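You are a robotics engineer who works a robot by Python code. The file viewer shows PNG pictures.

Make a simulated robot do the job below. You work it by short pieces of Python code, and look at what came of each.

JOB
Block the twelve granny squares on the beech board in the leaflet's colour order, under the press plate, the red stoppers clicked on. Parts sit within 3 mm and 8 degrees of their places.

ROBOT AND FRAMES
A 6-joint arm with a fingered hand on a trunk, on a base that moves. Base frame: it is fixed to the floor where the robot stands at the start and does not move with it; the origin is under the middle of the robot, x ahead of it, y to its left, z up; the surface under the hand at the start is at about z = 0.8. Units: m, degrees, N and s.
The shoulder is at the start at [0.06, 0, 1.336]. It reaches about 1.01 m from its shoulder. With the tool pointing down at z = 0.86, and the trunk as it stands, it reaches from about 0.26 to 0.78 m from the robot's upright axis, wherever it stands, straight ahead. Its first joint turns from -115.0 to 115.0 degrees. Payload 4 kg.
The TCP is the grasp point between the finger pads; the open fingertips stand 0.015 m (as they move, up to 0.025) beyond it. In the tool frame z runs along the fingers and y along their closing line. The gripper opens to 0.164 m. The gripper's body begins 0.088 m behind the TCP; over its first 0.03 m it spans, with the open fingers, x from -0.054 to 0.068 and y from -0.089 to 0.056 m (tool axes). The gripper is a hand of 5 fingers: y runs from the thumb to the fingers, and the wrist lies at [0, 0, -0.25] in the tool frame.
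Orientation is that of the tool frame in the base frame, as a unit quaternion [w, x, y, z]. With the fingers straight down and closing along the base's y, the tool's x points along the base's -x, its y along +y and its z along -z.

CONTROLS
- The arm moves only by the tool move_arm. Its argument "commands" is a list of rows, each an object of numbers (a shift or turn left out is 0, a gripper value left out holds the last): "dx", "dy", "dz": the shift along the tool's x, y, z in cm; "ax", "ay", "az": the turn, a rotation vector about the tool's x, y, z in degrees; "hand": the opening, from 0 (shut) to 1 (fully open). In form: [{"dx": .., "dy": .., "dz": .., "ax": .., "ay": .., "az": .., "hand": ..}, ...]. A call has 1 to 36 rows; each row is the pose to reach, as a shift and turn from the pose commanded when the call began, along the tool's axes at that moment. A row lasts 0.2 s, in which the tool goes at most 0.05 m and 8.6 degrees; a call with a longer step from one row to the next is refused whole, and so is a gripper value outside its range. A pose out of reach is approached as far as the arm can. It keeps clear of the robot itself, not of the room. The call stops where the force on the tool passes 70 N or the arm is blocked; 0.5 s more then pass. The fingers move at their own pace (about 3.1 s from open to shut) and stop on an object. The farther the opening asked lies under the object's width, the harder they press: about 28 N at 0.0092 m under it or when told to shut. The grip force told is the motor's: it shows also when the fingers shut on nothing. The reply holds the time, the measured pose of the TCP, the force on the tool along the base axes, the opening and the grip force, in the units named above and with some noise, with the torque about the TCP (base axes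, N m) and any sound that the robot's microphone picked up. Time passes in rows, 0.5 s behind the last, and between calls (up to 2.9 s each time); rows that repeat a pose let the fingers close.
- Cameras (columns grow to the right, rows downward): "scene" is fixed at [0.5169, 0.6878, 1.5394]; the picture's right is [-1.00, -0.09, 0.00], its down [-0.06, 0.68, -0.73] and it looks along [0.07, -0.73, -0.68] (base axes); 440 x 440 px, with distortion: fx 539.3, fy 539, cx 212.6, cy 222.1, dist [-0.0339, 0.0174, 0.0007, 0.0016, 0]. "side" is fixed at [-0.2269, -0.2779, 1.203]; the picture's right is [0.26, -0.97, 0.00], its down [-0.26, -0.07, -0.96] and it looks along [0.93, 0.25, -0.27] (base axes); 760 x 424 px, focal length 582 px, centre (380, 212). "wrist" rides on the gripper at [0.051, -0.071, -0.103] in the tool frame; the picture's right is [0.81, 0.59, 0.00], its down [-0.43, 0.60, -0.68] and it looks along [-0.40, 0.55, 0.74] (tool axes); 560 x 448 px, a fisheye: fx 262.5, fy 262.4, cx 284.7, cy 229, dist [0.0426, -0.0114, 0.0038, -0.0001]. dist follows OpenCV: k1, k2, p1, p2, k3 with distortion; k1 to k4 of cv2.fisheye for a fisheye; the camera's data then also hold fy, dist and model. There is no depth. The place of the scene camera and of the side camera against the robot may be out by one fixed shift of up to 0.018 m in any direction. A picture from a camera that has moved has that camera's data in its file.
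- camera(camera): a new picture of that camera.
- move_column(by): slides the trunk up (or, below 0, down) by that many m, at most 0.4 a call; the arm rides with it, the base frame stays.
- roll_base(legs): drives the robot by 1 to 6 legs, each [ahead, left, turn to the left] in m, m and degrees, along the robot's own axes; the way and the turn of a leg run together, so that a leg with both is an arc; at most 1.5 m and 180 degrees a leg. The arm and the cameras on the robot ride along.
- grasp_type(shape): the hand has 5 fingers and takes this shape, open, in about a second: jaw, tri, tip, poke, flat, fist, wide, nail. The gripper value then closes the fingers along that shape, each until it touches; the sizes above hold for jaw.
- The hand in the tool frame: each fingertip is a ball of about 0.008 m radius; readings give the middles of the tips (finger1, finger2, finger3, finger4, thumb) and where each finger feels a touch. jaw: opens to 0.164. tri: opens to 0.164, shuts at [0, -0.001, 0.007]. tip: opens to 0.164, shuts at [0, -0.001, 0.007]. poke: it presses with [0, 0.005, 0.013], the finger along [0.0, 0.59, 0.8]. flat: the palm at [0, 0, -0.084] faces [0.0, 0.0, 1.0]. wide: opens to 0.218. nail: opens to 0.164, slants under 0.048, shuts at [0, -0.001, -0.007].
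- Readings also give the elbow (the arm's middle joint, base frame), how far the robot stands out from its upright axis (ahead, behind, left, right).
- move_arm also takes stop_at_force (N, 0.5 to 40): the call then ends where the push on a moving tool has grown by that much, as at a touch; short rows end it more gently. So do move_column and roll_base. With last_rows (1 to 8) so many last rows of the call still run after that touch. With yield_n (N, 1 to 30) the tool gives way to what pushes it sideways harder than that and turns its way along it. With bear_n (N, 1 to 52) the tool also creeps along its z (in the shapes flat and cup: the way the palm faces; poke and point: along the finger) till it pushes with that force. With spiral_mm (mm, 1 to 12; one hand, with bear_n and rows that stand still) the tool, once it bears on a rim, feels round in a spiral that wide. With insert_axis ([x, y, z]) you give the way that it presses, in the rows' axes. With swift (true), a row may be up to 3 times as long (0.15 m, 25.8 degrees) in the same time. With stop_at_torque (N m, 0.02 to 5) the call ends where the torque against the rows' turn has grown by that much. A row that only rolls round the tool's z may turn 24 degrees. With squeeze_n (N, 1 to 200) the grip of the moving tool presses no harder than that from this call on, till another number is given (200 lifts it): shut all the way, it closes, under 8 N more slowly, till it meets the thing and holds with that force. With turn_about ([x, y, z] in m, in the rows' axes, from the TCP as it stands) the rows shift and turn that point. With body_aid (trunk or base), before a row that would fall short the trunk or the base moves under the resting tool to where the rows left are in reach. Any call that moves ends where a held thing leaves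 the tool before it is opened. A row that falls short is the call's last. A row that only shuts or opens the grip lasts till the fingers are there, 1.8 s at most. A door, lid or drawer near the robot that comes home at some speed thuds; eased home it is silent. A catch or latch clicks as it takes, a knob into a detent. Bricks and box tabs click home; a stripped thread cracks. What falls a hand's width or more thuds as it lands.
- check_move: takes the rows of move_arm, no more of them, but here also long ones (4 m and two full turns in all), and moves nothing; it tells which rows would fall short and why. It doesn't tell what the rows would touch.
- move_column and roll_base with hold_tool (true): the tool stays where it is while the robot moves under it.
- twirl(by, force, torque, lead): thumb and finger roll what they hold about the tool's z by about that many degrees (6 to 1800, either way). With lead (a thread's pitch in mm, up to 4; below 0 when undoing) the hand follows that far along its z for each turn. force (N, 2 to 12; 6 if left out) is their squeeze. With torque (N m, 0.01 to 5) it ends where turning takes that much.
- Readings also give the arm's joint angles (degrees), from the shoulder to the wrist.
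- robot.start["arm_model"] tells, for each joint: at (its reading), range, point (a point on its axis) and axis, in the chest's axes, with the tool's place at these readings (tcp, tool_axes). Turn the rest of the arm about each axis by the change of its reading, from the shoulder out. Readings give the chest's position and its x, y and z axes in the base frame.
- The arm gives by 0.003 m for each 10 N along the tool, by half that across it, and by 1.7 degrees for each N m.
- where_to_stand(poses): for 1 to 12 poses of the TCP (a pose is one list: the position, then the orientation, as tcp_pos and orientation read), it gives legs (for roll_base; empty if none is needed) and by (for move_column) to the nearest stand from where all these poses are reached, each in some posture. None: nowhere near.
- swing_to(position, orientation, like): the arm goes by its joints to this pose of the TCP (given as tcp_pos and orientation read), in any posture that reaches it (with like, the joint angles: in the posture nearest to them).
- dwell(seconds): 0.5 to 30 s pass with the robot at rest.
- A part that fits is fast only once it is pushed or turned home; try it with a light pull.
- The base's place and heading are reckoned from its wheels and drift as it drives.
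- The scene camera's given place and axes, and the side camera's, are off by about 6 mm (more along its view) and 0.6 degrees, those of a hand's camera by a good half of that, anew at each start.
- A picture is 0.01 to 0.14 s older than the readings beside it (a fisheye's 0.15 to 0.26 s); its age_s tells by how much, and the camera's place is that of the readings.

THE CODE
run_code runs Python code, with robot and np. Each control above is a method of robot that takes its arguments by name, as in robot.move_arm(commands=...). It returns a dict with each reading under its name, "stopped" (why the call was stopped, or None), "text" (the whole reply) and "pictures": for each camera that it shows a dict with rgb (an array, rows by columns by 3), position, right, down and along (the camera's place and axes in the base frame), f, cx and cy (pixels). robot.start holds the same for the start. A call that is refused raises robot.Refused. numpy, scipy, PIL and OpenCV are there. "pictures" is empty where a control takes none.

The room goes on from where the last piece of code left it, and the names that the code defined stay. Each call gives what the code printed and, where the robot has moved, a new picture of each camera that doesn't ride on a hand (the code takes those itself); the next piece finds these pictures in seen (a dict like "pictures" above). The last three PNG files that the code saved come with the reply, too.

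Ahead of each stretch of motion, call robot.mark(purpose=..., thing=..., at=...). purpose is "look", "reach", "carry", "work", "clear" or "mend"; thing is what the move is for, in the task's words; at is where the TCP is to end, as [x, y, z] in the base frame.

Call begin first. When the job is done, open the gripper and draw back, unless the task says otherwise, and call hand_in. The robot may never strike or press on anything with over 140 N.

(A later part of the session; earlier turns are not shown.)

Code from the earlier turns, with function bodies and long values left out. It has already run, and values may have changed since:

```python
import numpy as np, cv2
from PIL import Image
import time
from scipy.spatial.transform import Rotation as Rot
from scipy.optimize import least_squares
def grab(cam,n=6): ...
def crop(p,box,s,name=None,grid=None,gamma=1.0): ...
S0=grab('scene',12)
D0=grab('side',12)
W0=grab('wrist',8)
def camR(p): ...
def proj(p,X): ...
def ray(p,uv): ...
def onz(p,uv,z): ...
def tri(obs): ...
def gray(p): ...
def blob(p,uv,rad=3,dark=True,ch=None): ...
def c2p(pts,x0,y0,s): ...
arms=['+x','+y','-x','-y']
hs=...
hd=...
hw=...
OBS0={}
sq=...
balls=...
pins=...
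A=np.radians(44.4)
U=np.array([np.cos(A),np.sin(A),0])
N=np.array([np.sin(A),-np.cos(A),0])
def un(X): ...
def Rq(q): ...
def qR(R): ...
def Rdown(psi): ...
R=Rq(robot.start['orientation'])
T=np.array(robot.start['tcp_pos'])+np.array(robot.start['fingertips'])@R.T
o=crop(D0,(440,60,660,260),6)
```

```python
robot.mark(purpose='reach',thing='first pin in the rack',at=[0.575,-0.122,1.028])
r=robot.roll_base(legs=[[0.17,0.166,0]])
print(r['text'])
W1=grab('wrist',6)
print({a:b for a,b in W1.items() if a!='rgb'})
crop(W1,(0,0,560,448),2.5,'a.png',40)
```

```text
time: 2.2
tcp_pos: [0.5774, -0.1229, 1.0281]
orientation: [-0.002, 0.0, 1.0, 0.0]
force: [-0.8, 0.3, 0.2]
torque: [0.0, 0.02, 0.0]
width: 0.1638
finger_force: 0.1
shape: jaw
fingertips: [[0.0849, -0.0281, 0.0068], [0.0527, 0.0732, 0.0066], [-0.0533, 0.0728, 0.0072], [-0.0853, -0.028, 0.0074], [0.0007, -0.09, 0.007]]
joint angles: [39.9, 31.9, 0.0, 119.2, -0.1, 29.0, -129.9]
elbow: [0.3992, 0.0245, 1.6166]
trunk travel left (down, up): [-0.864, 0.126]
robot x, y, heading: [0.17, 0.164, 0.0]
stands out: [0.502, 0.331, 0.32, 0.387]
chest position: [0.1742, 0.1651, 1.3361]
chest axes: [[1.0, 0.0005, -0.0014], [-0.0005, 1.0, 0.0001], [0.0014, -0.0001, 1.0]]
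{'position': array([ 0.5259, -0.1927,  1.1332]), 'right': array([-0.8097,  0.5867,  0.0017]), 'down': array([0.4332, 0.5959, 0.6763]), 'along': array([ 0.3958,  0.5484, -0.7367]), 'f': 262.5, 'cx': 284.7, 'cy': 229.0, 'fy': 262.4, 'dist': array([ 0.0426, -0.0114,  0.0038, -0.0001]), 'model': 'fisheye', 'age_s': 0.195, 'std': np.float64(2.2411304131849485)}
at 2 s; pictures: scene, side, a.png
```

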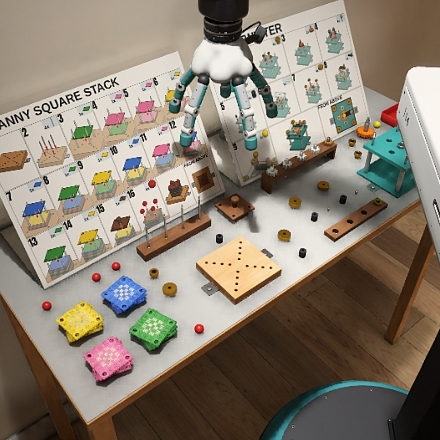

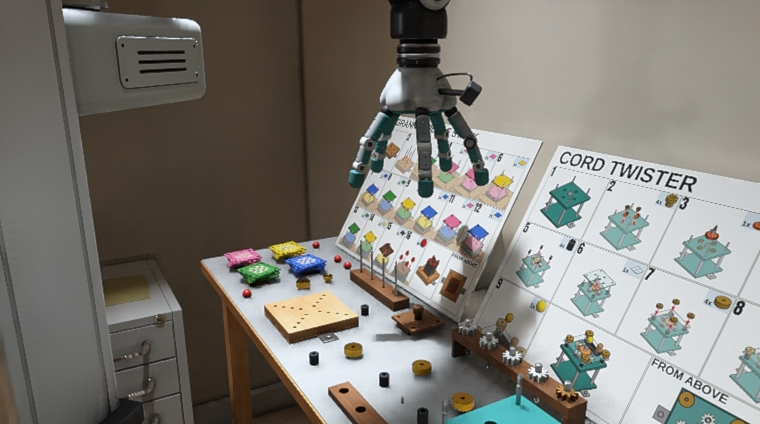

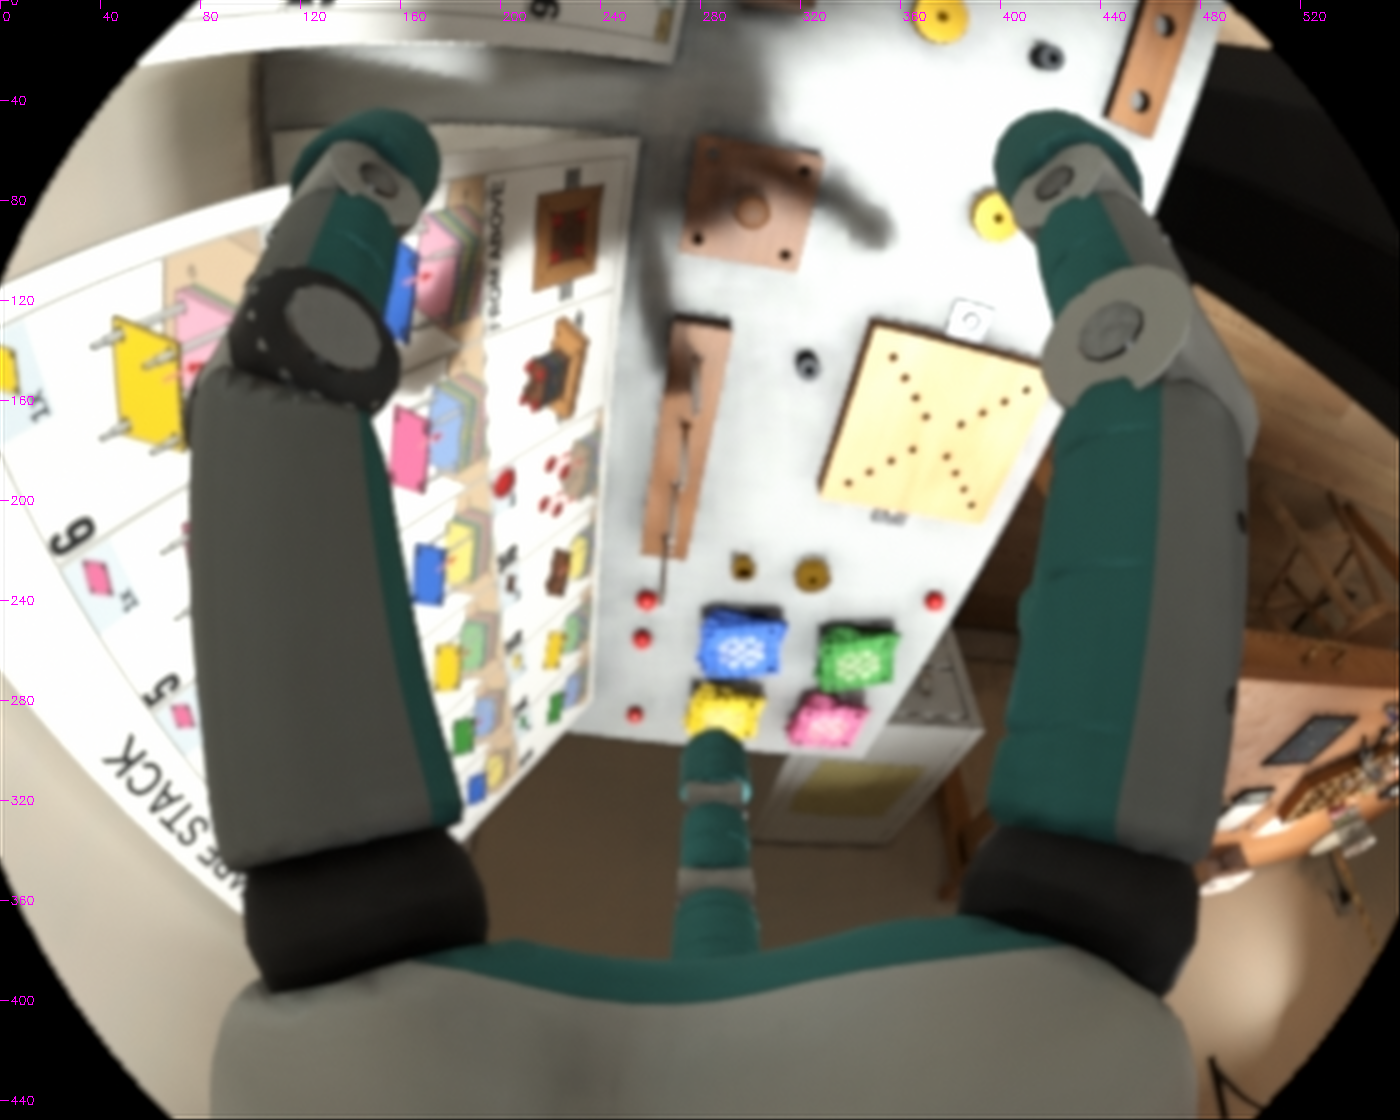

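```python
print(robot.check_move(commands=[{'dx':0}]))
# nominal camera in tool
az=np.radians(-54); 
RcT=np.array([[0.81,0.59,0],[-0.43,0.60,-0.68],[-0.40,0.55,0.74]]).T
Rm=(camR(W0)+camR(W1))/2
print(Rdown(0).T@camR(W0),Rdown(0).T@camR(W1))
def board_pts(b):
    cx,cy,z,yaw,s=b; out={}
    for k,a in enumerate(arms):
        for i in range(4):
            rr=np.sqrt(2)*(0.041-0.01*i)*s; t=np.radians(yaw+90*k); out[(a,i)]=np.array([cx+rr*np.cos(t),cy+rr*np.sin(t),z])
    return out
def redc(p,uv,rad):
    im=p['rgb']; u,v=uv
    for it in range(5):
        R=int(rad)+3; x0=int(round(u)); y0=int(round(v)); yy,xx=np.mgrid[y0-R:y0+R+1,x0-R:x0+R+1]; w=im[y0-R:y0+R+1,x0-R:x0+R+1]
        d=np.hypot(xx-u,yy-v); g=w[...,1]; bg=np.median(g[(d>rad+1)&(d<rad+3)])
        sat=(w[...,0]-w[...,1])/(w[...,0]+w[...,1]+1); a=np.clip(sat/0.3,0,1)*(d<rad+2)
        from scipy.ndimage import binary_fill_holes
        a=np.maximum(a,binary_fill_holes(a>0.9)); u=(a*xx).sum()/a.sum(); v=(a*yy).sum()/a.sum()
    return np.array([u,v]),np.sqrt(a.sum()/np.pi)
hw1={'-y':[(893,357),(905,378),(915,397),(926,416)],'-x':[(1026,390),(1005,402),(983,413),(961,424)],'+x':[(848,483),(870,472),(891,461),(913,450)],'+y':[(971,505),(963,489),(955,473),(947,457)]}
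VIEWS={'S':S0,'D':D0,'W0':W0,'W1':W1}
OBS=[] # view, key, uv, sigma
for (a,i),o in OBS0.items():
    OBS+= [('S',(a,i),o['S'],0.15),('D',(a,i),o['D'],0.2),('W0',(a,i),o['W'],0.25),('W1',(a,i),blob(W1,np.array(hw1[a][i])/2.5,2.5,ch=[0,1,0]),0.15)]
PT={}
bw1=[(934,601),(647,600),(641,638),(634,714)]
for j,(s,d,w) in enumerate(balls):
    k='ball%d'%j; PT[k]=tri([(S0,c2p(s,30,180,6)),(D0,c2p(d,210,230,9))])[0]
    for vn,uv,rad,sg in [('S',c2p(s,30,180,6),5,0.15),('D',c2p(d,210,230,9),4.5,0.2),('W0',c2p(w,230,200,9),3,0.5),('W1',np.array(bw1[j])/2.5,4,0.4)]:
        c,rr=redc(VIEWS[vn],uv,rad); print(k,vn,c,uv,rr); OBS.append((vn,k,c if vn in 'SD' else uv,sg))
ph={'pl+y':[(1238,364),(639,1033),(460,368),(785,255)],'pl-x':[(1428,256),(820,1168),(498,201),(804,171)],'pl+x':[(1076,233),None,(240,343),(698,239)],'pl-y':[None,(1109,1088),(264,174),(712,155)]}
for k,(s,d,w0,w1) in ph.items():
    PT[k]=np.array([0.55,-0.13,0.815])
    if s: OBS.append(('S',k,blob(S0,c2p(s,130,185,12),2.5),0.2))
    if d: OBS.append(('D',k,blob(D0,c2p(d,345,230,12),2.5),0.2))
    OBS.append(('W0',k,blob(W0,c2p(w0,230,200,9),2.5),0.3)); OBS.append(('W1',k,blob(W1,np.array(w1)/2.5,3),0.3 if k!='pl-y' else 1))
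for j,(sb,db,st,dt) in enumerate(pins):
    PT['pb%d'%j]=tri([(S0,c2p(sb,30,180,6)),(D0,c2p(db,330,110,6))])[0]; PT['pt%d'%j]=PT['pb%d'%j]+[0,0,0.06]
    OBS+=[('S','pb%d'%j,c2p(sb,30,180,6),0.4),('D','pb%d'%j,c2p(db,330,110,6),0.4),('S','pt%d'%j,c2p(st,30,180,6),0.4),('D','pt%d'%j,c2p(dt,330,110,6),0.4)]
for j,(s,d) in enumerate([((1068,63),(1274,183)),((1347,912),(770,1272)),((265,1497),(28,803))]):
    PT['lf%d'%j]=tri([(S0,c2p(s,0,40,6)),(D0,c2p(d,330,110,6))])[0]; OBS+=[('S','lf%d'%j,c2p(s,0,40,6),0.8),('D','lf%d'%j,c2p(d,330,110,6),0.8)]
def adj(p,x,local):
    q=dict(p); R=camR(p)
    if local: q['position']=p['position']+R@x[:3]; R2=R@Rot.from_rotvec(x[3:6]).as_matrix()
    else: q['position']=p['position']+x[:3]; R2=Rot.from_rotvec(x[3:6]).as_matrix()@R
    q['right'],q['down'],q['along']=R2.T; return q
CAL=dict(S=np.zeros(6),D=np.zeros(6),W=np.zeros(6),B=np.array([0.53,0.031,0.817,-0.6,1.0]),V={})
def BA(verbose=True,extra=None):
    wv=[v for v in VIEWS if v[0]=='W']; keys=list(PT)
    x0=np.concatenate([CAL['S'],CAL['D'],CAL['W'],CAL['B']]+[CAL['V'].get(v,np.zeros(6)) for v in wv]+[PT[k] for k in keys])
    by={}
    for o in OBS: by.setdefault(o[0],[]).append(o)
    def unpack(x):
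        cams={'S':adj(S0,x[0:6],False),'D':adj(D0,x[6:12],False)}; i=23; V={}
        for v in wv: V[v]=x[i:i+6]; cams[v]=adj(adj(VIEWS[v],x[12:18],True),x[i:i+6],False); i+=6
        P=board_pts(x[18:23])
        for k in keys: P[k]=x[i:i+3]; i+=3
        return cams,P,V
    def f(x,parts=False):
        cams,P,V=unpack(x); res=[]; pr={}
        for v,os in by.items():
            e=proj(cams[v],[P[o[1]] for o in os])-np.array([o[2] for o in os]); pr[v]=e; res.append((e/np.array([o[3] for o in os])[:,None]).ravel())
        if parts: return pr
        for s in (0,6): res+= [x[s:s+3]/0.012,x[s+3:s+6]/np.radians(0.5)]
        res+=[x[12:15]/0.0025,x[15:18]/np.radians(0.3),[(x[22]-1)/0.002]]
        for v in wv:
            res+=[V[v][:3]/(np.array([0.003,0.003,0.0005]) if v=='W0' else 0.0003),V[v][3:]/np.radians(np.array([.05,.05,.3]) if v=='W0' else 0.05)]
        if extra: res.append(extra(cams,P,x))
        return np.concatenate(res)
    s=least_squares(f,x0,x_scale=0.001,loss='soft_l1',f_scale=2.0); x=s.x
    cams,P,V=unpack(x); CAL.update(S=x[0:6],D=x[6:12],W=x[12:18],B=x[18:23],V=V)
    for k in keys: PT[k]=P[k]
    sd=np.sqrt(np.diag(np.linalg.inv(s.jac.T@s.jac)))
    if verbose:
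        print({v:round(float(np.sqrt((e**2).mean())),2) for v,e in f(x,True).items()})
        for n,a in [('S',0),('D',6),('W',12)]: print(n,x[a:a+3]*1000,np.degrees(x[a+3:a+6]),'sd',sd[a:a+3]*1000)
        print('board',x[18:23],sd[18:23]); print({v:np.round(np.r_[V[v][:3]*1000,np.degrees(V[v][3:])],2).tolist() for v in wv})
    return cams
def fix(p,cam): return adj(p,CAL['W'],True) if cam=='wrist' else adj(p,CAL['S' if cam=='scene' else 'D'],False)
cams=BA()
for k in PT: print(k,PT[k])
```

```text
{'stopped': None, 'text': 'every row is in reach\nfingertips at the last pose, as now bent (base frame): [[0.491, -0.151, 1.023], [0.523, -0.049, 1.023], [0.629, -0.049, 1.023], [0.661, -0.15, 1.023], [0.576, -0.212, 1.023]]', 'every row is in reach': '', 'fingertips at the last pose, as now bent (base frame)': [[0.491, -0.151, 1.023], [0.523, -0.049, 1.023], [0.629, -0.049, 1.023], [0.661, -0.15, 1.023], [0.576, -0.212, 1.023]], 'pictures': {}}
[[ 0.8094 -0.4327 -0.3971]
 [ 0.5873  0.5949  0.5488]
 [-0.0012 -0.6774  0.7356]] [[ 0.8098 -0.4332 -0.3958]
 [ 0.5867  0.5959  0.5484]
 [-0.0017 -0.6763  0.7367]]
ball0 S [198.7726 328.2966] [198.8333 328.3333] 5.349488667628564
ball0 D [246.4596 292.8877] [246.4444 293.1111] 4.505705822445448
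ball0 W0 [334.3248 307.8654] [334.2222 307.4444] 2.8334538517215155
ball0 W1 [373.7107 240.5488] [373.6 240.4] 4.154817117397282
ball1 S [115.4478 265.6511] [115.5    265.6667] 4.846489888494962
ball1 D [347.0773 264.9603] [347. 265.] 3.9299491407361895
ball1 W0 [249.1933 308.5678] [249.     307.7778] 3.2700183122886317
ball1 W1 [258.7461 240.0978] [258.8 240. ] 4.551138730040613
ball2 S [ 95.8749 276.7595] [ 96.     276.8333] 4.990845153056942
ball2 D [337.288 258.19 ] [337.2222 258.4444] 3.787692916000692
ball2 W0 [248.7025 315.1541] [248.4444 315.5556] 3.097072805100985
ball2 W1 [256.6449 255.8053] [256.4 255.2] 4.140494512120023
ball3 S [ 46.2782 305.3254] [ 46.3333 305.5   ] 5.273287292161039
ball3 D [315.4966 244.0842] [315.5556 244.4444] 3.6474726902403707
ball3 W0 [247.504  332.2213] [247.4444 331.6667] 2.529904670130413
ball3 W1 [253.7794 286.0401] [253.6 285.6] 3.497007751936793
{'S': 0.15, 'D': 0.12, 'W0': 0.14, 'W1': 0.26}
S [-1.283  -1.6838  0.9776] [ 0.0344 -0.0405 -0.1141] sd [4.5386 3.4764 3.7835]
D [-0.0305 -3.5301  0.0339] [ 0.2535  0.1814 -0.068 ] sd [3.1186 3.807  3.0517]
W [0.0864 0.1278 0.1815] [-0.0594 -0.0547 -0.0414] sd [2.4048 2.4058 2.406 ]
board [ 0.5303  0.0307  0.8201 -0.9189  1.0003] [0.0026 0.0025 0.0026 0.2193 0.002 ]
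{'W0': [2.76, 1.46, 0.03, 0.01, 0.0, -0.0], 'W1': [-0.02, -0.01, -0.01, -0.0, -0.0, -0.0]}
ball0 [0.5867 0.1664 0.8091]
ball1 [0.7532 0.0432 0.809 ]
ball2 [0.7824 0.0726 0.809 ]
ball3 [0.8512 0.1439 0.8092]
pl+y [ 0.5475 -0.1034  0.8171]
pl-x [ 0.518  -0.1325  0.8169]
pl+x [ 0.5767 -0.1342  0.8169]
pl-y [ 0.5469 -0.1622  0.8172]
pb0 [ 0.6996 -0.0001  0.8198]
pt0 [ 0.6989 -0.0006  0.8799]
pb1 [ 0.671  -0.0275  0.8197]
pt1 [ 0.6706 -0.0279  0.8795]
pb2 [ 0.6418 -0.0557  0.8203]
pt2 [ 0.6418 -0.0558  0.8801]
pb3 [ 0.614  -0.0831  0.8198]
pt3 [ 0.6132 -0.0839  0.8802]
lf0 [ 0.6735 -0.2944  1.068 ]
lf1 [ 0.5717 -0.1897  0.8058]
lf2 [0.8673 0.1079 0.807 ]
at 2 s; pictures: scene, side
```

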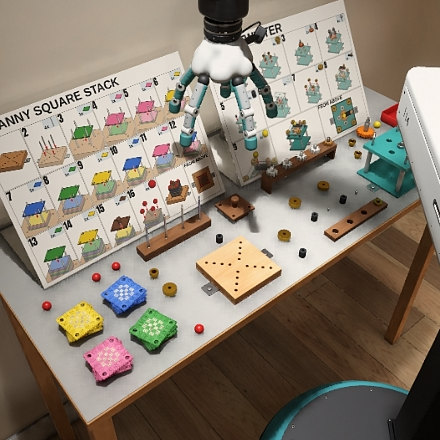

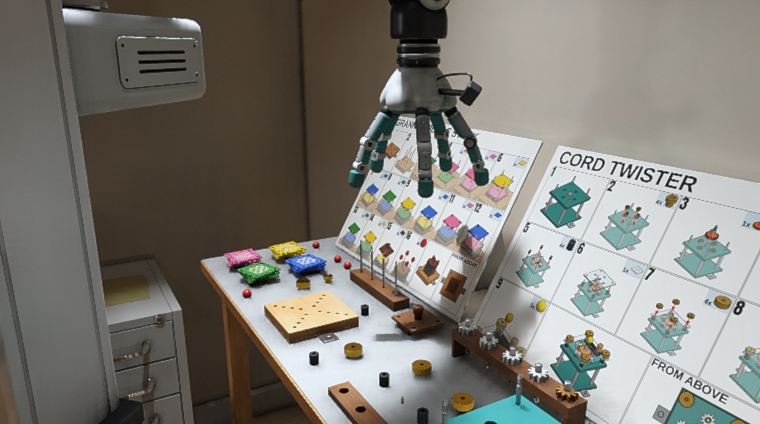

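```python
LAST=r
KEYF='fingertips at the last pose, as now bent (base frame)'
rng=np.random.default_rng(0)
def cmdpose(n=8):
    tips=np.array(LAST['fingertips']); A_=[];B_=[]
    for i in range(n):
        d=rng.uniform(-6,6,3); d[2]=-abs(d[2])
        c=robot.check_move(commands=[dict(dx=float(d[0]),dy=float(d[1]),dz=float(d[2]))])
        if KEYF in c: A_.append(tips+d/100); B_.append(np.array(c[KEYF]))
    A_=np.vstack(A_);B_=np.vstack(B_); a=A_.mean(0); b=B_.mean(0)
    R=Rot.align_vectors(B_-b,A_-a)[0].as_matrix(); return b-R@a,R,np.std(A_@R.T+b-R@a-B_)
def rpy(R): return np.degrees(Rot.from_matrix(R@Rdown(0).T).as_euler('xyz'))
p,R,e=cmdpose(12); print(p,rpy(R),e)
CP,CR=p,R
LOG=[]
def rows_from(poses,hands):
    rows=[]
    for (p,R),h in zip(poses,hands):
        d=CR.T@(np.array(p)-CP)*100; a=np.degrees(Rot.from_matrix(CR.T@R).as_rotvec())
        row=dict(dx=float(d[0]),dy=float(d[1]),dz=float(d[2]),ax=float(a[0]),ay=float(a[1]),az=float(a[2]))
        if h is not None: row['hand']=float(h)
        rows.append(row)
    return rows
def brief(r):
    return ' | '.join('%s: %s'%(k,v) for k,v in r.items() if k not in ('text','pictures','fingertips','joint angles','elbow','trunk travel left (down, up)','robot x, y, heading','stands out','chest position','chest axes','shape'))
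def send(poses,hands,quiet=False,**kw):
    global CP,CR,LAST
    rows=rows_from(poses,hands)
    r=robot.move_arm(commands=rows,**kw); LAST=r; LOG.append((rows,kw,r['text']))
    if r['stopped'] or any(k in kw for k in ('bear_n','yield_n','spiral_mm')):
        CP,CR,_=cmdpose()
    else: CP,CR=np.array(poses[-1][0],float),poses[-1][1]
    if not quiet: print(brief(r)); print('   cmd',CP,rpy(CR))
    return r
def mj(s): return 3*s**2-2*s**3
def path(way,R1=None,v=0.035,nmin=2,w=7.0,blend=0.03,rs=(0,1)):
    # smooth path through waypoints with rounded corners, eased start and end
    pts=[CP.copy()]+[np.array(p,float) for p in way]; dense=[pts[0]]
    for i in range(1,len(pts)-1):
        a,b,c=pts[i-1],pts[i],pts[i+1]; la=np.linalg.norm(b-a); lc=np.linalg.norm(c-b)
        if la<1e-6 or lc<1e-6: continue
        p0=b+(a-b)/la*min(blend,la*(0.5 if i>1 else 0.9)); p1=b+(c-b)/lc*min(blend,lc*(0.5 if i<len(pts)-2 else 0.9))
        for t in np.linspace(0,1,20): dense.append((1-t)**2*p0+2*t*(1-t)*b+t*t*p1)
    dense.append(pts[-1]); dense=np.array(dense); L=np.r_[0,np.cumsum(np.linalg.norm(np.diff(dense,axis=0),axis=1)+1e-9)]
    R1=CR if R1 is None else R1; rv=Rot.from_matrix(R1@CR.T).as_rotvec(); ang=np.degrees(np.linalg.norm(rv))
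    n=int(max(nmin,np.ceil(1.5*L[-1]/v),np.ceil(1.5*1.5*ang/w/(rs[1]-rs[0]) if rs!=(0,1) else 1.5*ang/w)))
    out=[]
    for i in range(1,n+1):
        s=mj(i/n); p=np.array([np.interp(s*L[-1],L,dense[:,k]) for k in range(3)])
        sr=s if rs==(0,1) else mj(np.clip((s-rs[0])/(rs[1]-rs[0]),0,1))
        out.append((p,Rot.from_rotvec(rv*sr).as_matrix()@CR))
    return out
def go(way,R1=None,hand=None,hand_from=0,v=0.04,nmin=2,blend=0.03,rs=(0,1),w=8.0,**kw):
    ps=path(way,R1,v,nmin,w,blend,rs); hs=[hand if i>=hand_from else None for i in range(len(ps))]
    return send(ps,hs,**kw)
tgt=np.array([0.6136,-0.0835,0.912])
robot.mark(purpose='reach',thing='first pin in the rack',at=[0.6136,-0.0835,0.87])
r=go([tgt+[0,0,0.04],tgt],Rdown(0),hand=0.14,nmin=13)
print(r['text'])
W2=grab('wrist',6); S2=grab('scene',3); D2=grab('side',3)
print(W2['position'])
crop(W2,(140,40,440,340),4.5,'a.png',20)
crop(S2,(130,40,280,250),6,'b.png',20)
crop(D2,(320,80,480,320),6,'c.png',20)
```

```text
[ 0.5758 -0.1225  1.0297] [ 0.0014 -0.0539  0.137 ] 0.00036215821059351
stopped: None | time: 6.0 | tcp_pos: [0.6139, -0.0827, 0.9118] | orientation: [-0.001, 0.0, 1.0, 0.0] | force: [0.1, 0.5, 0.4] | torque: [0.0, 0.02, -0.01] | width: 0.0244 | finger_force: 0.2 | joints allow a turn about the tool's z of: [290.0, -50.0]
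   cmd [ 0.6136 -0.0835  0.912 ] [ 0.  0. -0.]
time: 6.0
tcp_pos: [0.6139, -0.0827, 0.9118]
orientation: [-0.001, 0.0, 1.0, 0.0]
force: [0.1, 0.5, 0.4]
torque: [0.0, 0.02, -0.01]
width: 0.0244
finger_force: 0.2
shape: jaw
fingertips: [[0.0175, -0.0062, 0.007], [0.0113, 0.0145, 0.0061], [-0.0115, 0.0144, 0.0057], [-0.0171, -0.0058, 0.0059], [-0.0009, -0.0199, 0.006]]
joint angles: [33.1, 49.4, 0.0, 112.7, 0.0, 17.8, -123.1]
elbow: [0.4819, 0.0051, 1.5351]
joints allow a turn about the tool's z of: [290.0, -50.0]
trunk travel left (down, up): [-0.864, 0.126]
robot x, y, heading: [0.1699, 0.1641, 0.0]
stands out: [0.504, 0.331, 0.32, 0.345]
chest position: [0.1741, 0.1649, 1.3361]
chest axes: [[1.0, 0.0004, -0.0013], [-0.0004, 1.0, 0.0003], [0.0013, -0.0003, 1.0]]
[ 0.5615 -0.153   1.0152]
at 6 s; pictures: scene, side, a.png, b.png, c.png
```

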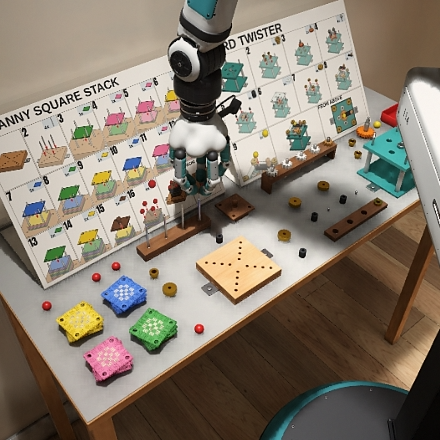

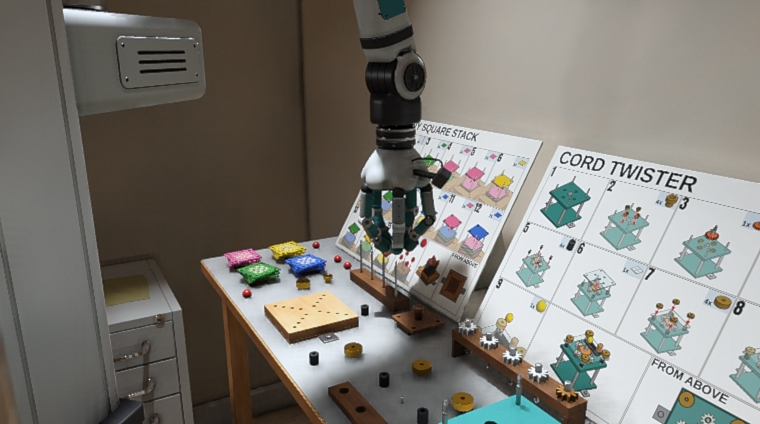

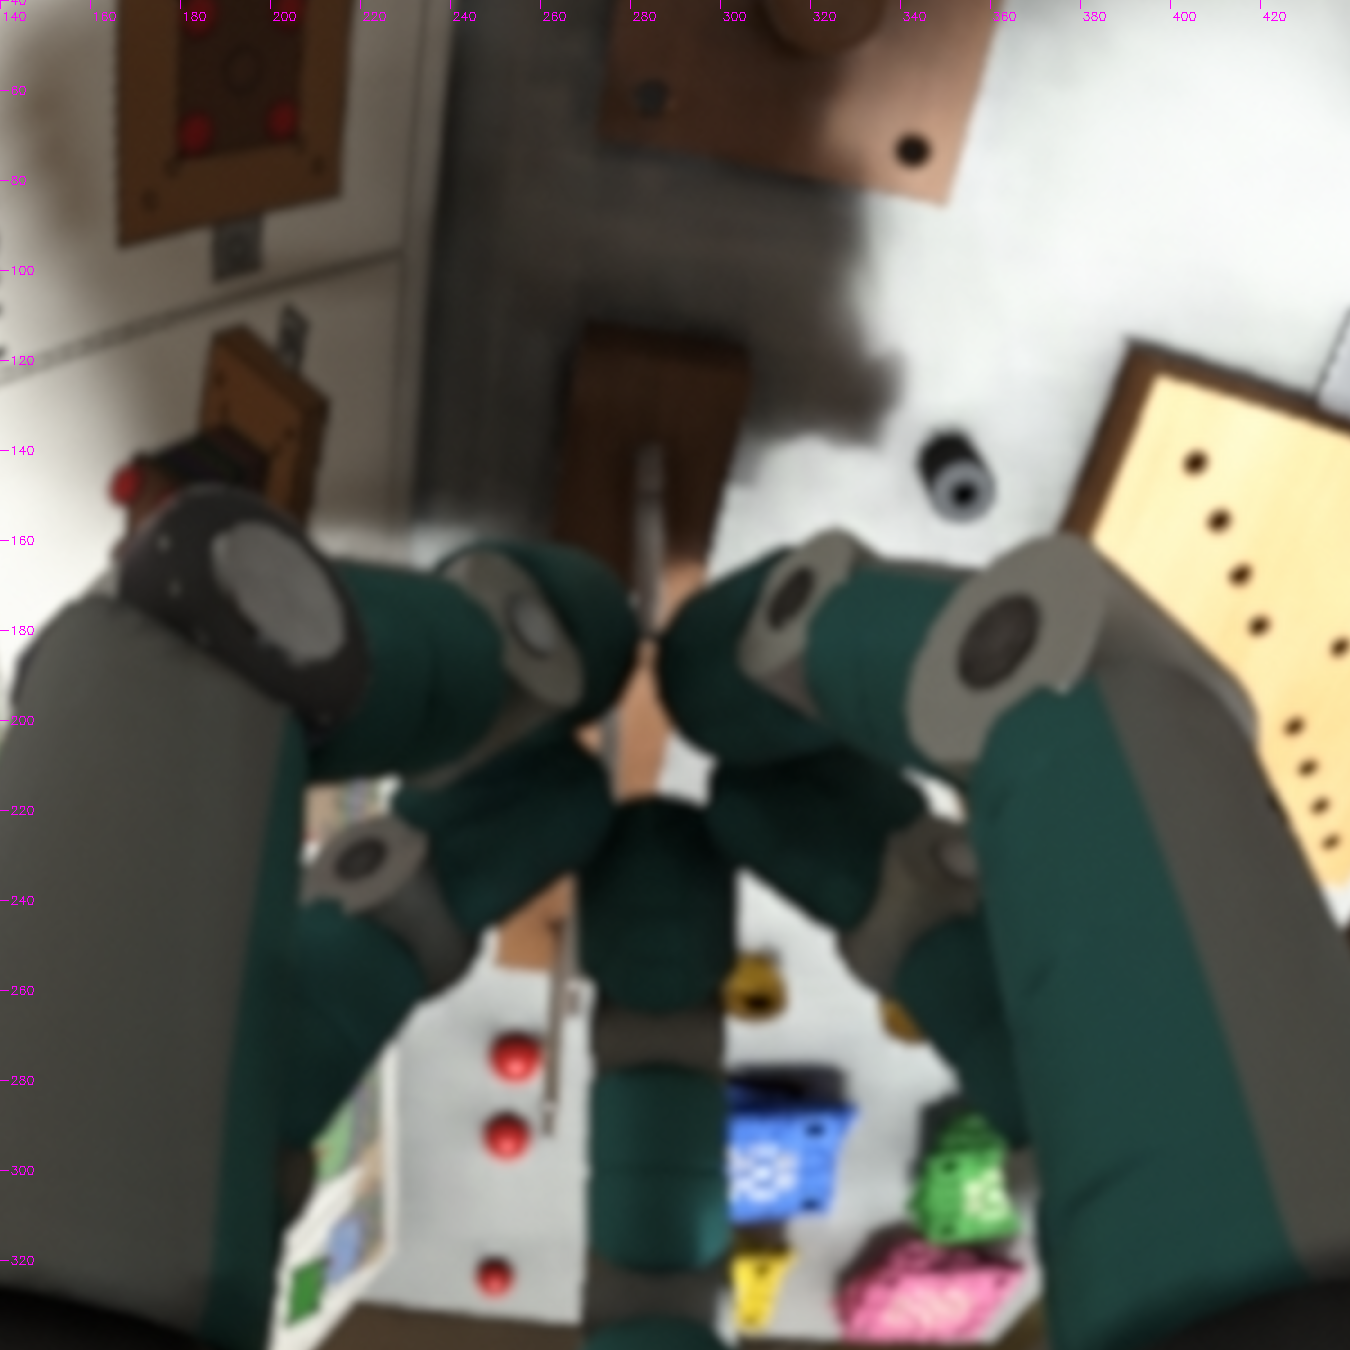

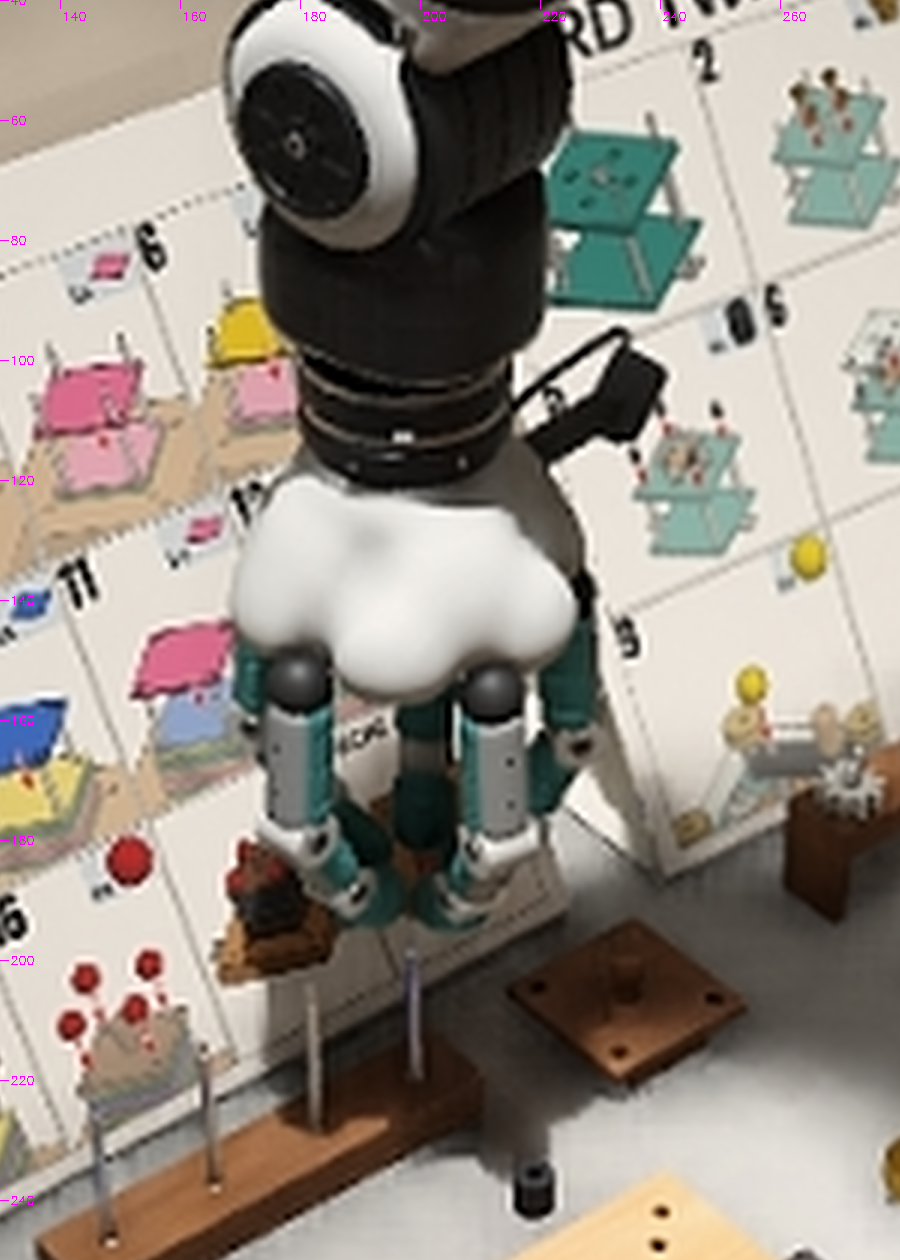

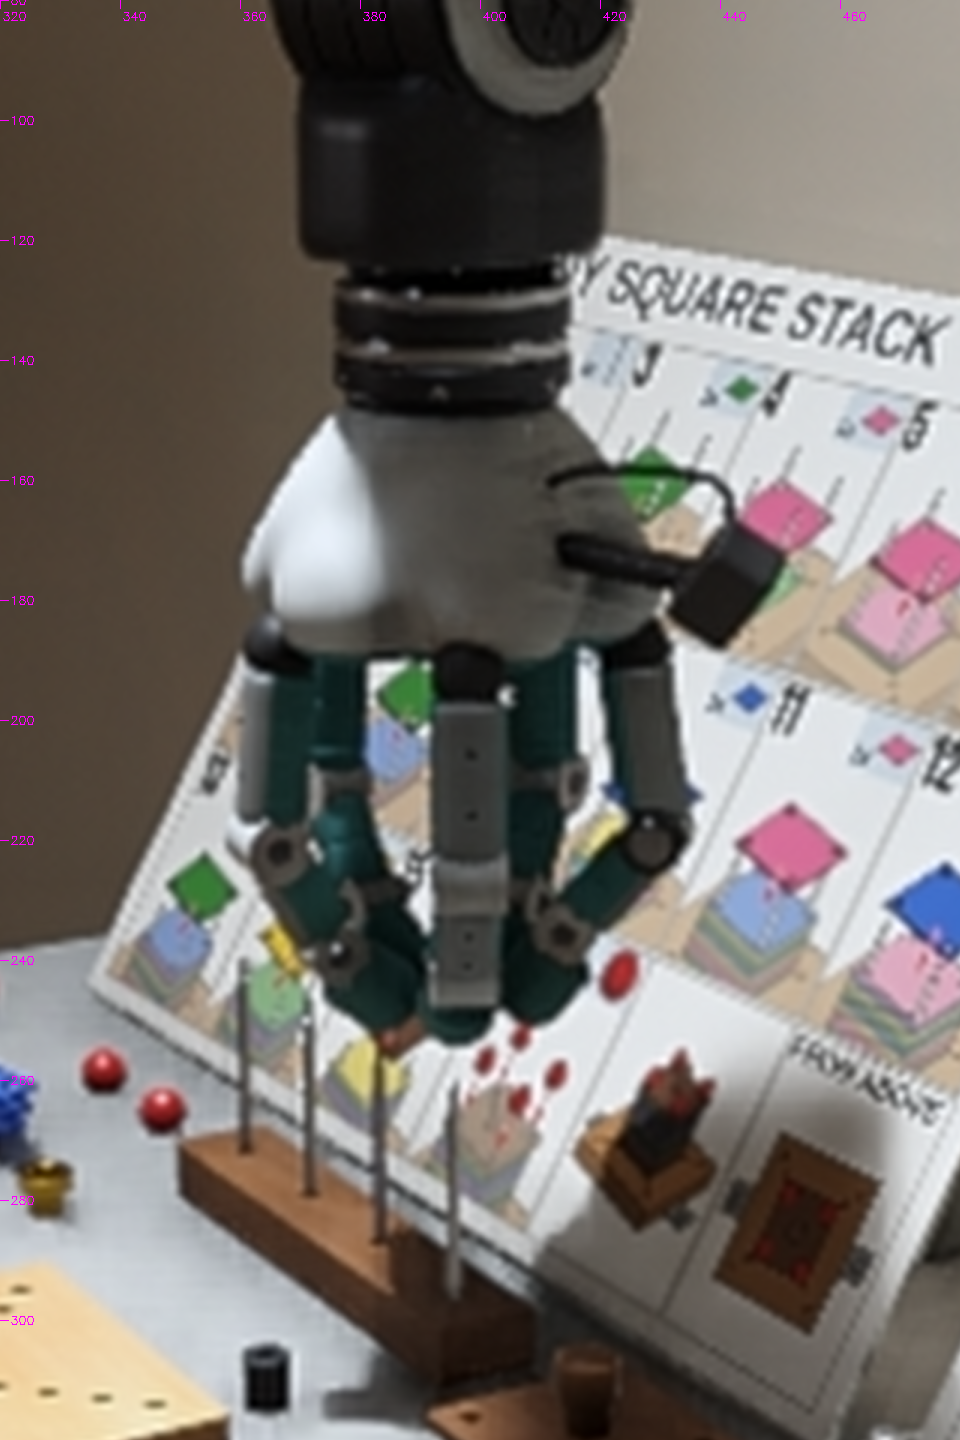

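```python
def edge(p,y0,y1,x0,x1,ch=None):
    g=gray(p)[y0:y1+1].mean(0); seg=g[x0:x1+1]; d=np.abs(np.diff(seg)); i=np.argmax(d); lo=max(i-1,0); hi=min(i+2,len(d)); w=d[lo:hi]
    return x0+0.5+(np.arange(lo,hi)*w).sum()/w.sum()
OFFC=np.array([0.0515,-0.0708,-0.1032])
RCT=Rdown(0).T@(camR(W1)+camR(W2))/2; u_,_,v_=np.linalg.svd(RCT); RCT=u_@v_
def tool_from_cam(w):
    R=camR(w)@RCT.T; return w['position']-R@OFFC,R
for w in (W0,W1,W2):
    p,R=tool_from_cam(w); print(p,rpy(R))
print(cmdpose(12))
S2f,D2f=fix(S2,'scene'),fix(D2,'side')
ax=np.array([[*CP[:2],z] for z in np.linspace(0.85,1.2,36)])
for nm,p,ys,xl,xr in [('D',D2f,[(104,110),(112,118),(130,134),(142,146)],[(366,374),(366,374),(372,380),(372,380)],[(417,424),(417,424),(411,419),(411,419)]),('S',S2f,[(84,86),(88,90),(104,106),(107,109)],[(170,177),(170,177),(177,183),(177,183)],[(218,224),(218,224),(212,218),(212,218)])]:
    pa=proj(p,ax)
    for y,l,r_ in zip(ys,xl,xr):
        a,b=edge(p,*y,*l),edge(p,*y,*r_); ym=np.mean(y); print(nm,ym,a,b,(a+b)/2,np.interp(ym,pa[::-1,1],pa[::-1,0]))
W2f=fix(W2,'wrist'); o=crop(W2,(0,0,560,448),3)
P=board_pts(CAL['B']); P.update(PT)
for k,X in P.items():
    u=proj(W2f,X)[0]; cv2.circle(o,tuple((u*3).astype(int).tolist()),2,(255,0,255),-1)
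Image.fromarray(o).save('a.png')
o=crop(D2,(355,195,445,310),12)
tp=np.array(LAST['fingertips'])@CR.T+CP
for u in proj(D2f,tp): cv2.circle(o,tuple(((u-[355,195])*12).astype(int).tolist()),int(0.008*582/0.91*12),(255,0,0),1)
Image.fromarray(o).save('b.png')
```

```text
[ 0.4048 -0.2883  1.0291] [ 0.0289 -0.0964 -0.0353]
[ 0.5774 -0.1219  1.03  ] [-0.0246 -0.0216  0.0022]
[ 0.613  -0.0822  0.912 ] [ 0.0246  0.0216 -0.0022]
(array([ 0.6133, -0.0834,  0.9121]), array([[-1.    ,  0.0019, -0.0072],
       [ 0.0019,  1.    , -0.0008],
       [ 0.0072, -0.0008, -1.    ]]), np.float64(0.00054810678822689))
D 107.0 369.5140773405699 420.71875913119703 395.11641823588343 395.91684788460185
D 115.0 369.6548124257342 420.6256919259401 395.14025217583713 395.89834766258457
D 132.0 375.6212985303795 415.06834656541247 395.344822547896 395.85903469079784
D 144.0 375.8091344236139 413.82193368884765 394.8155340562308 395.8312843577719
S 85.0 172.89269833840393 220.89295061943815 196.89282447892106 195.67142353989254
S 89.0 173.53203001009956 220.60036858519987 197.06619929764972 195.765557887645
S 105.0 179.53938634016816 215.59052019164955 197.56495326590885 196.143442381143
S 108.0 179.71611087050672 216.81534963745852 198.2657302539826 196.21451650794077
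at 6 s; pictures: scene, side, a.png, b.png
```

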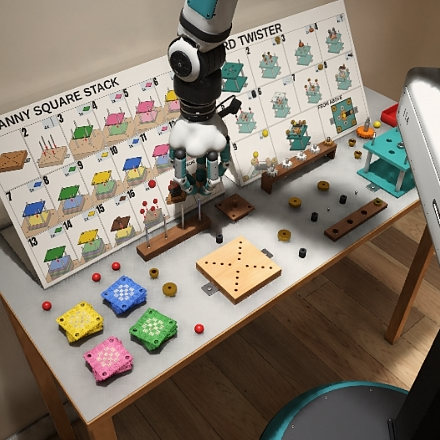

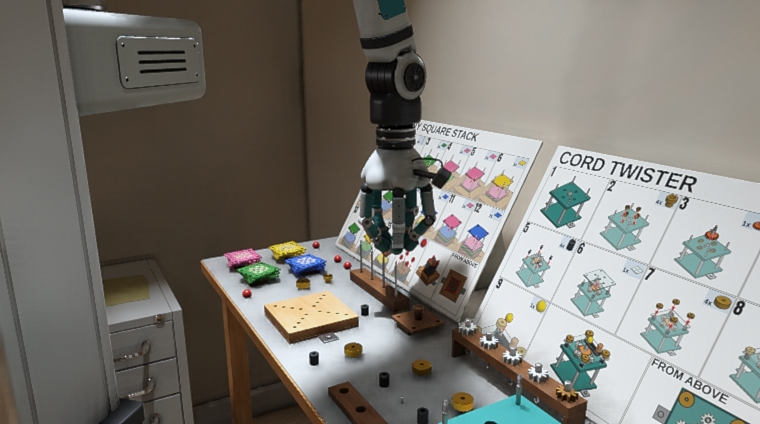

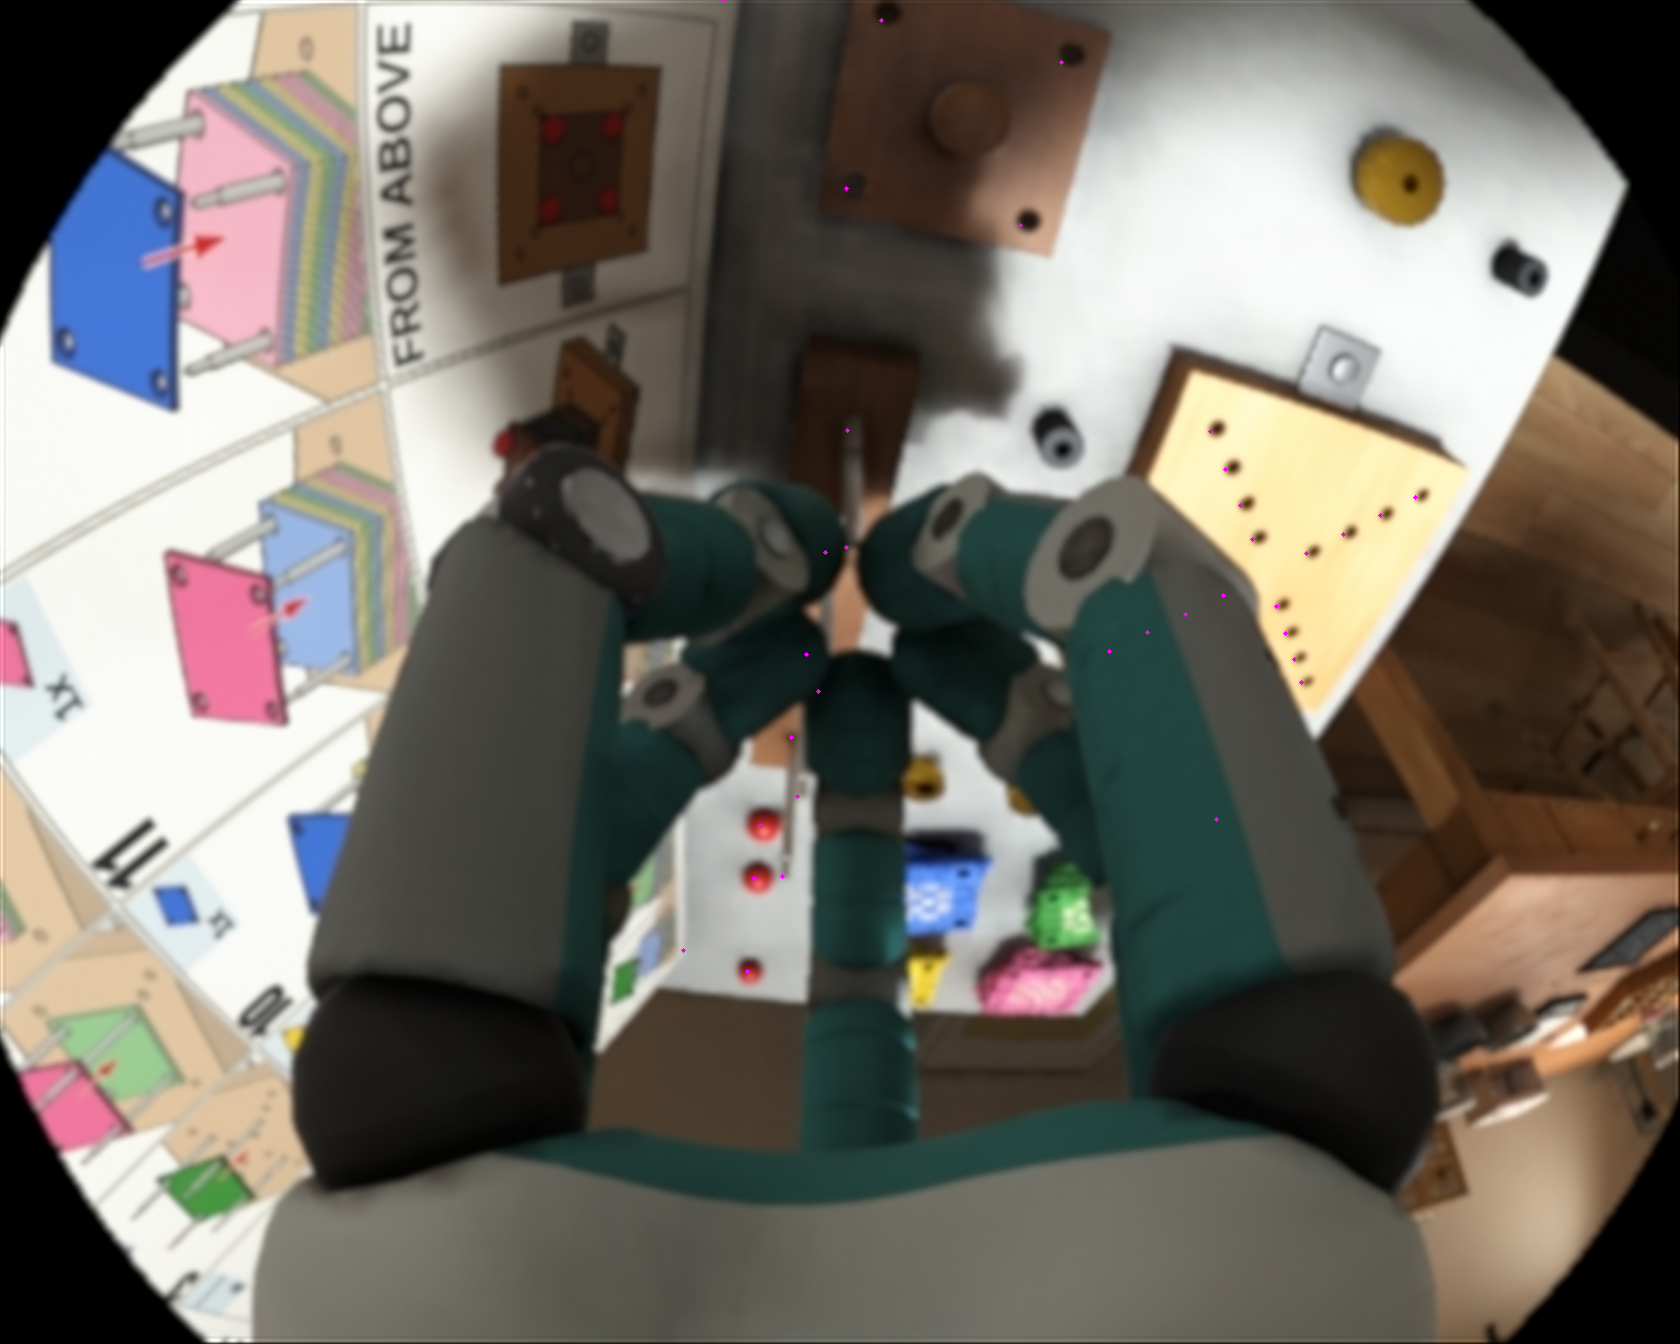

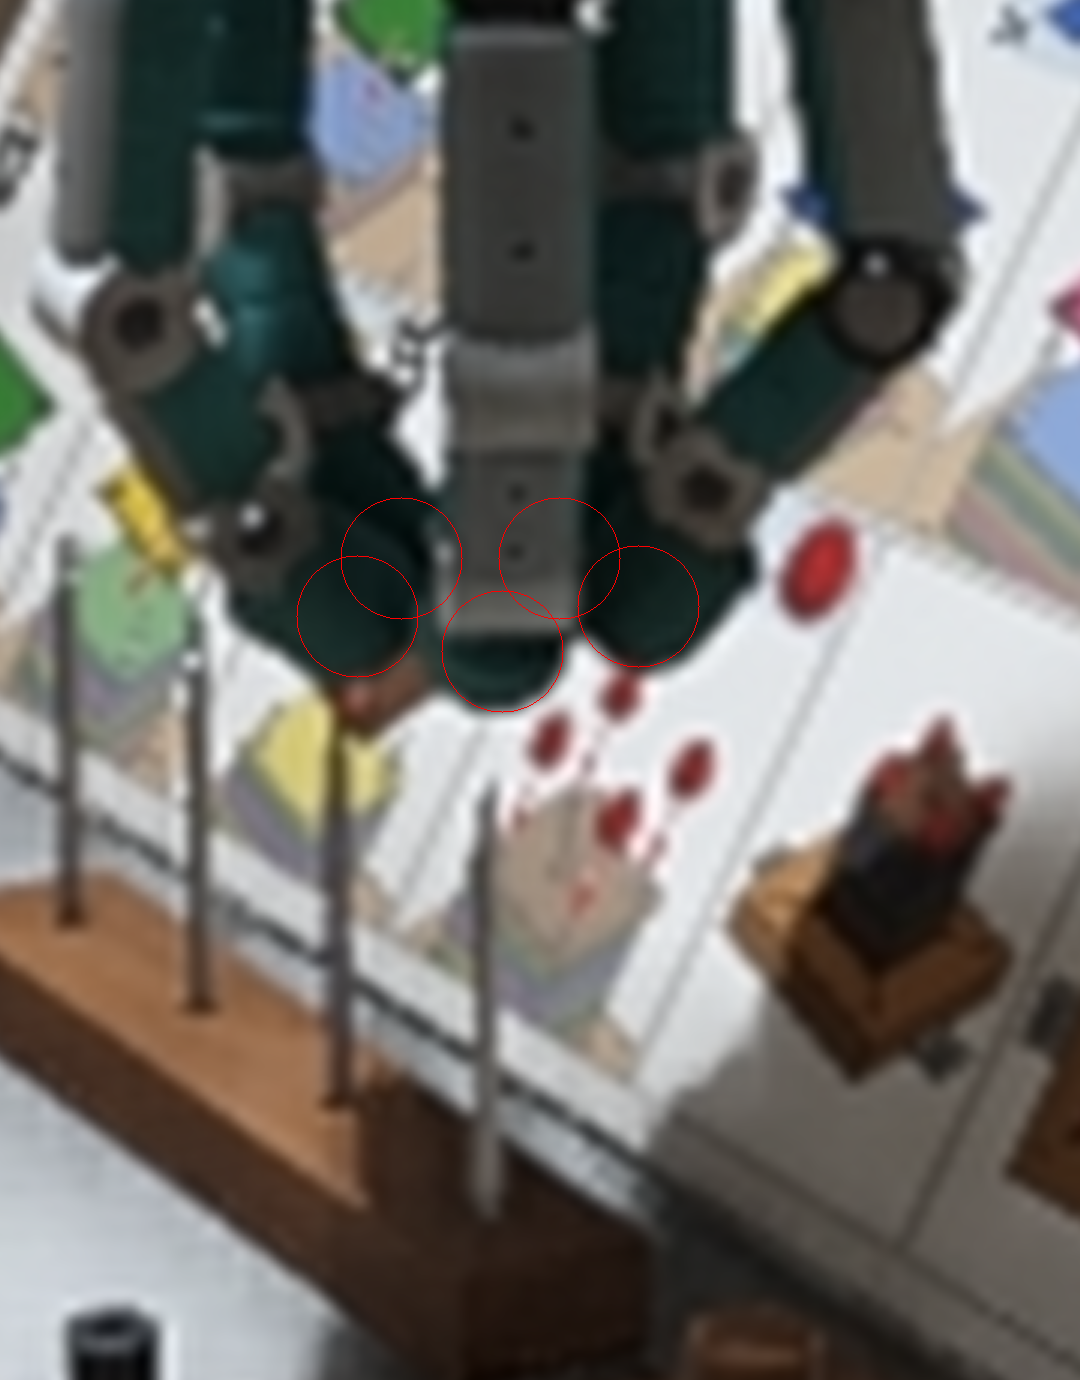

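```python
def cmdpose(n=10,full=False):
    D_=[];Q_=[];B_=[]
    for i in range(n):
        d=rng.uniform(-12,12,3); a=np.array([[0,0,0],[0,0,100],[0,0,-45],[70,0,0],[-70,0,0],[0,70,0],[0,-70,0],[0,0,170]][i%8],float)+rng.uniform(-5,5,3)
        c=robot.check_move(commands=[dict(dx=float(d[0]),dy=float(d[1]),dz=float(d[2]),ax=float(a[0]),ay=float(a[1]),az=float(a[2]))])
        if KEYF in c: D_.append(d/100); Q_.append(Rot.from_rotvec(np.radians(a)).as_matrix()); B_.append(np.array(c[KEYF]))
    t0=np.array(LAST['fingertips']); R0=Rq(LAST['orientation'])
    def f(x):
        R=Rot.from_rotvec(x[3:6]).as_matrix()@R0; t=x[6:].reshape(5,3)
        return np.concatenate([((t@Q.T+d)@R.T+x[:3]-B).ravel() for d,Q,B in zip(D_,Q_,B_)]+[(t-t0).ravel()*0.3])
    s=least_squares(f,np.r_[LAST['tcp_pos'],0,0,0,t0.ravel()]); x=s.x
    R=Rot.from_rotvec(x[3:6]).as_matrix()@R0
    if full: return x[:3],R,np.std(s.fun),x[6:].reshape(5,3),len(D_)
    return x[:3],R,np.std(s.fun)
for i in range(2):
    t=time.time(); o=cmdpose(16,True); print(o[0],rpy(o[1]),o[2:],time.time()-t)
```

```text
[ 0.6134 -0.0835  0.9119] [ 0.0025  0.1201 -0.0904] (np.float64(0.00028113852890518625), array([[ 0.0169, -0.0061,  0.006 ],
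       [ 0.011 ,  0.015 ,  0.006 ],
       [-0.011 ,  0.0151,  0.006 ],
       [-0.0179, -0.0061,  0.006 ],
       [-0.0001, -0.02  ,  0.006 ]]), 16) 3.667933225631714
[ 0.6133 -0.0835  0.9119] [ 0.0136  0.1217 -0.1105] (np.float64(0.0002800507117012003), array([[ 0.017 , -0.006 ,  0.006 ],
       [ 0.011 ,  0.0151,  0.0059],
       [-0.011 ,  0.0149,  0.0059],
       [-0.018 , -0.006 ,  0.0058],
       [ 0.0001, -0.0201,  0.006 ]]), 16) 3.840604305267334
at 6 s; pictures: scene, side
```

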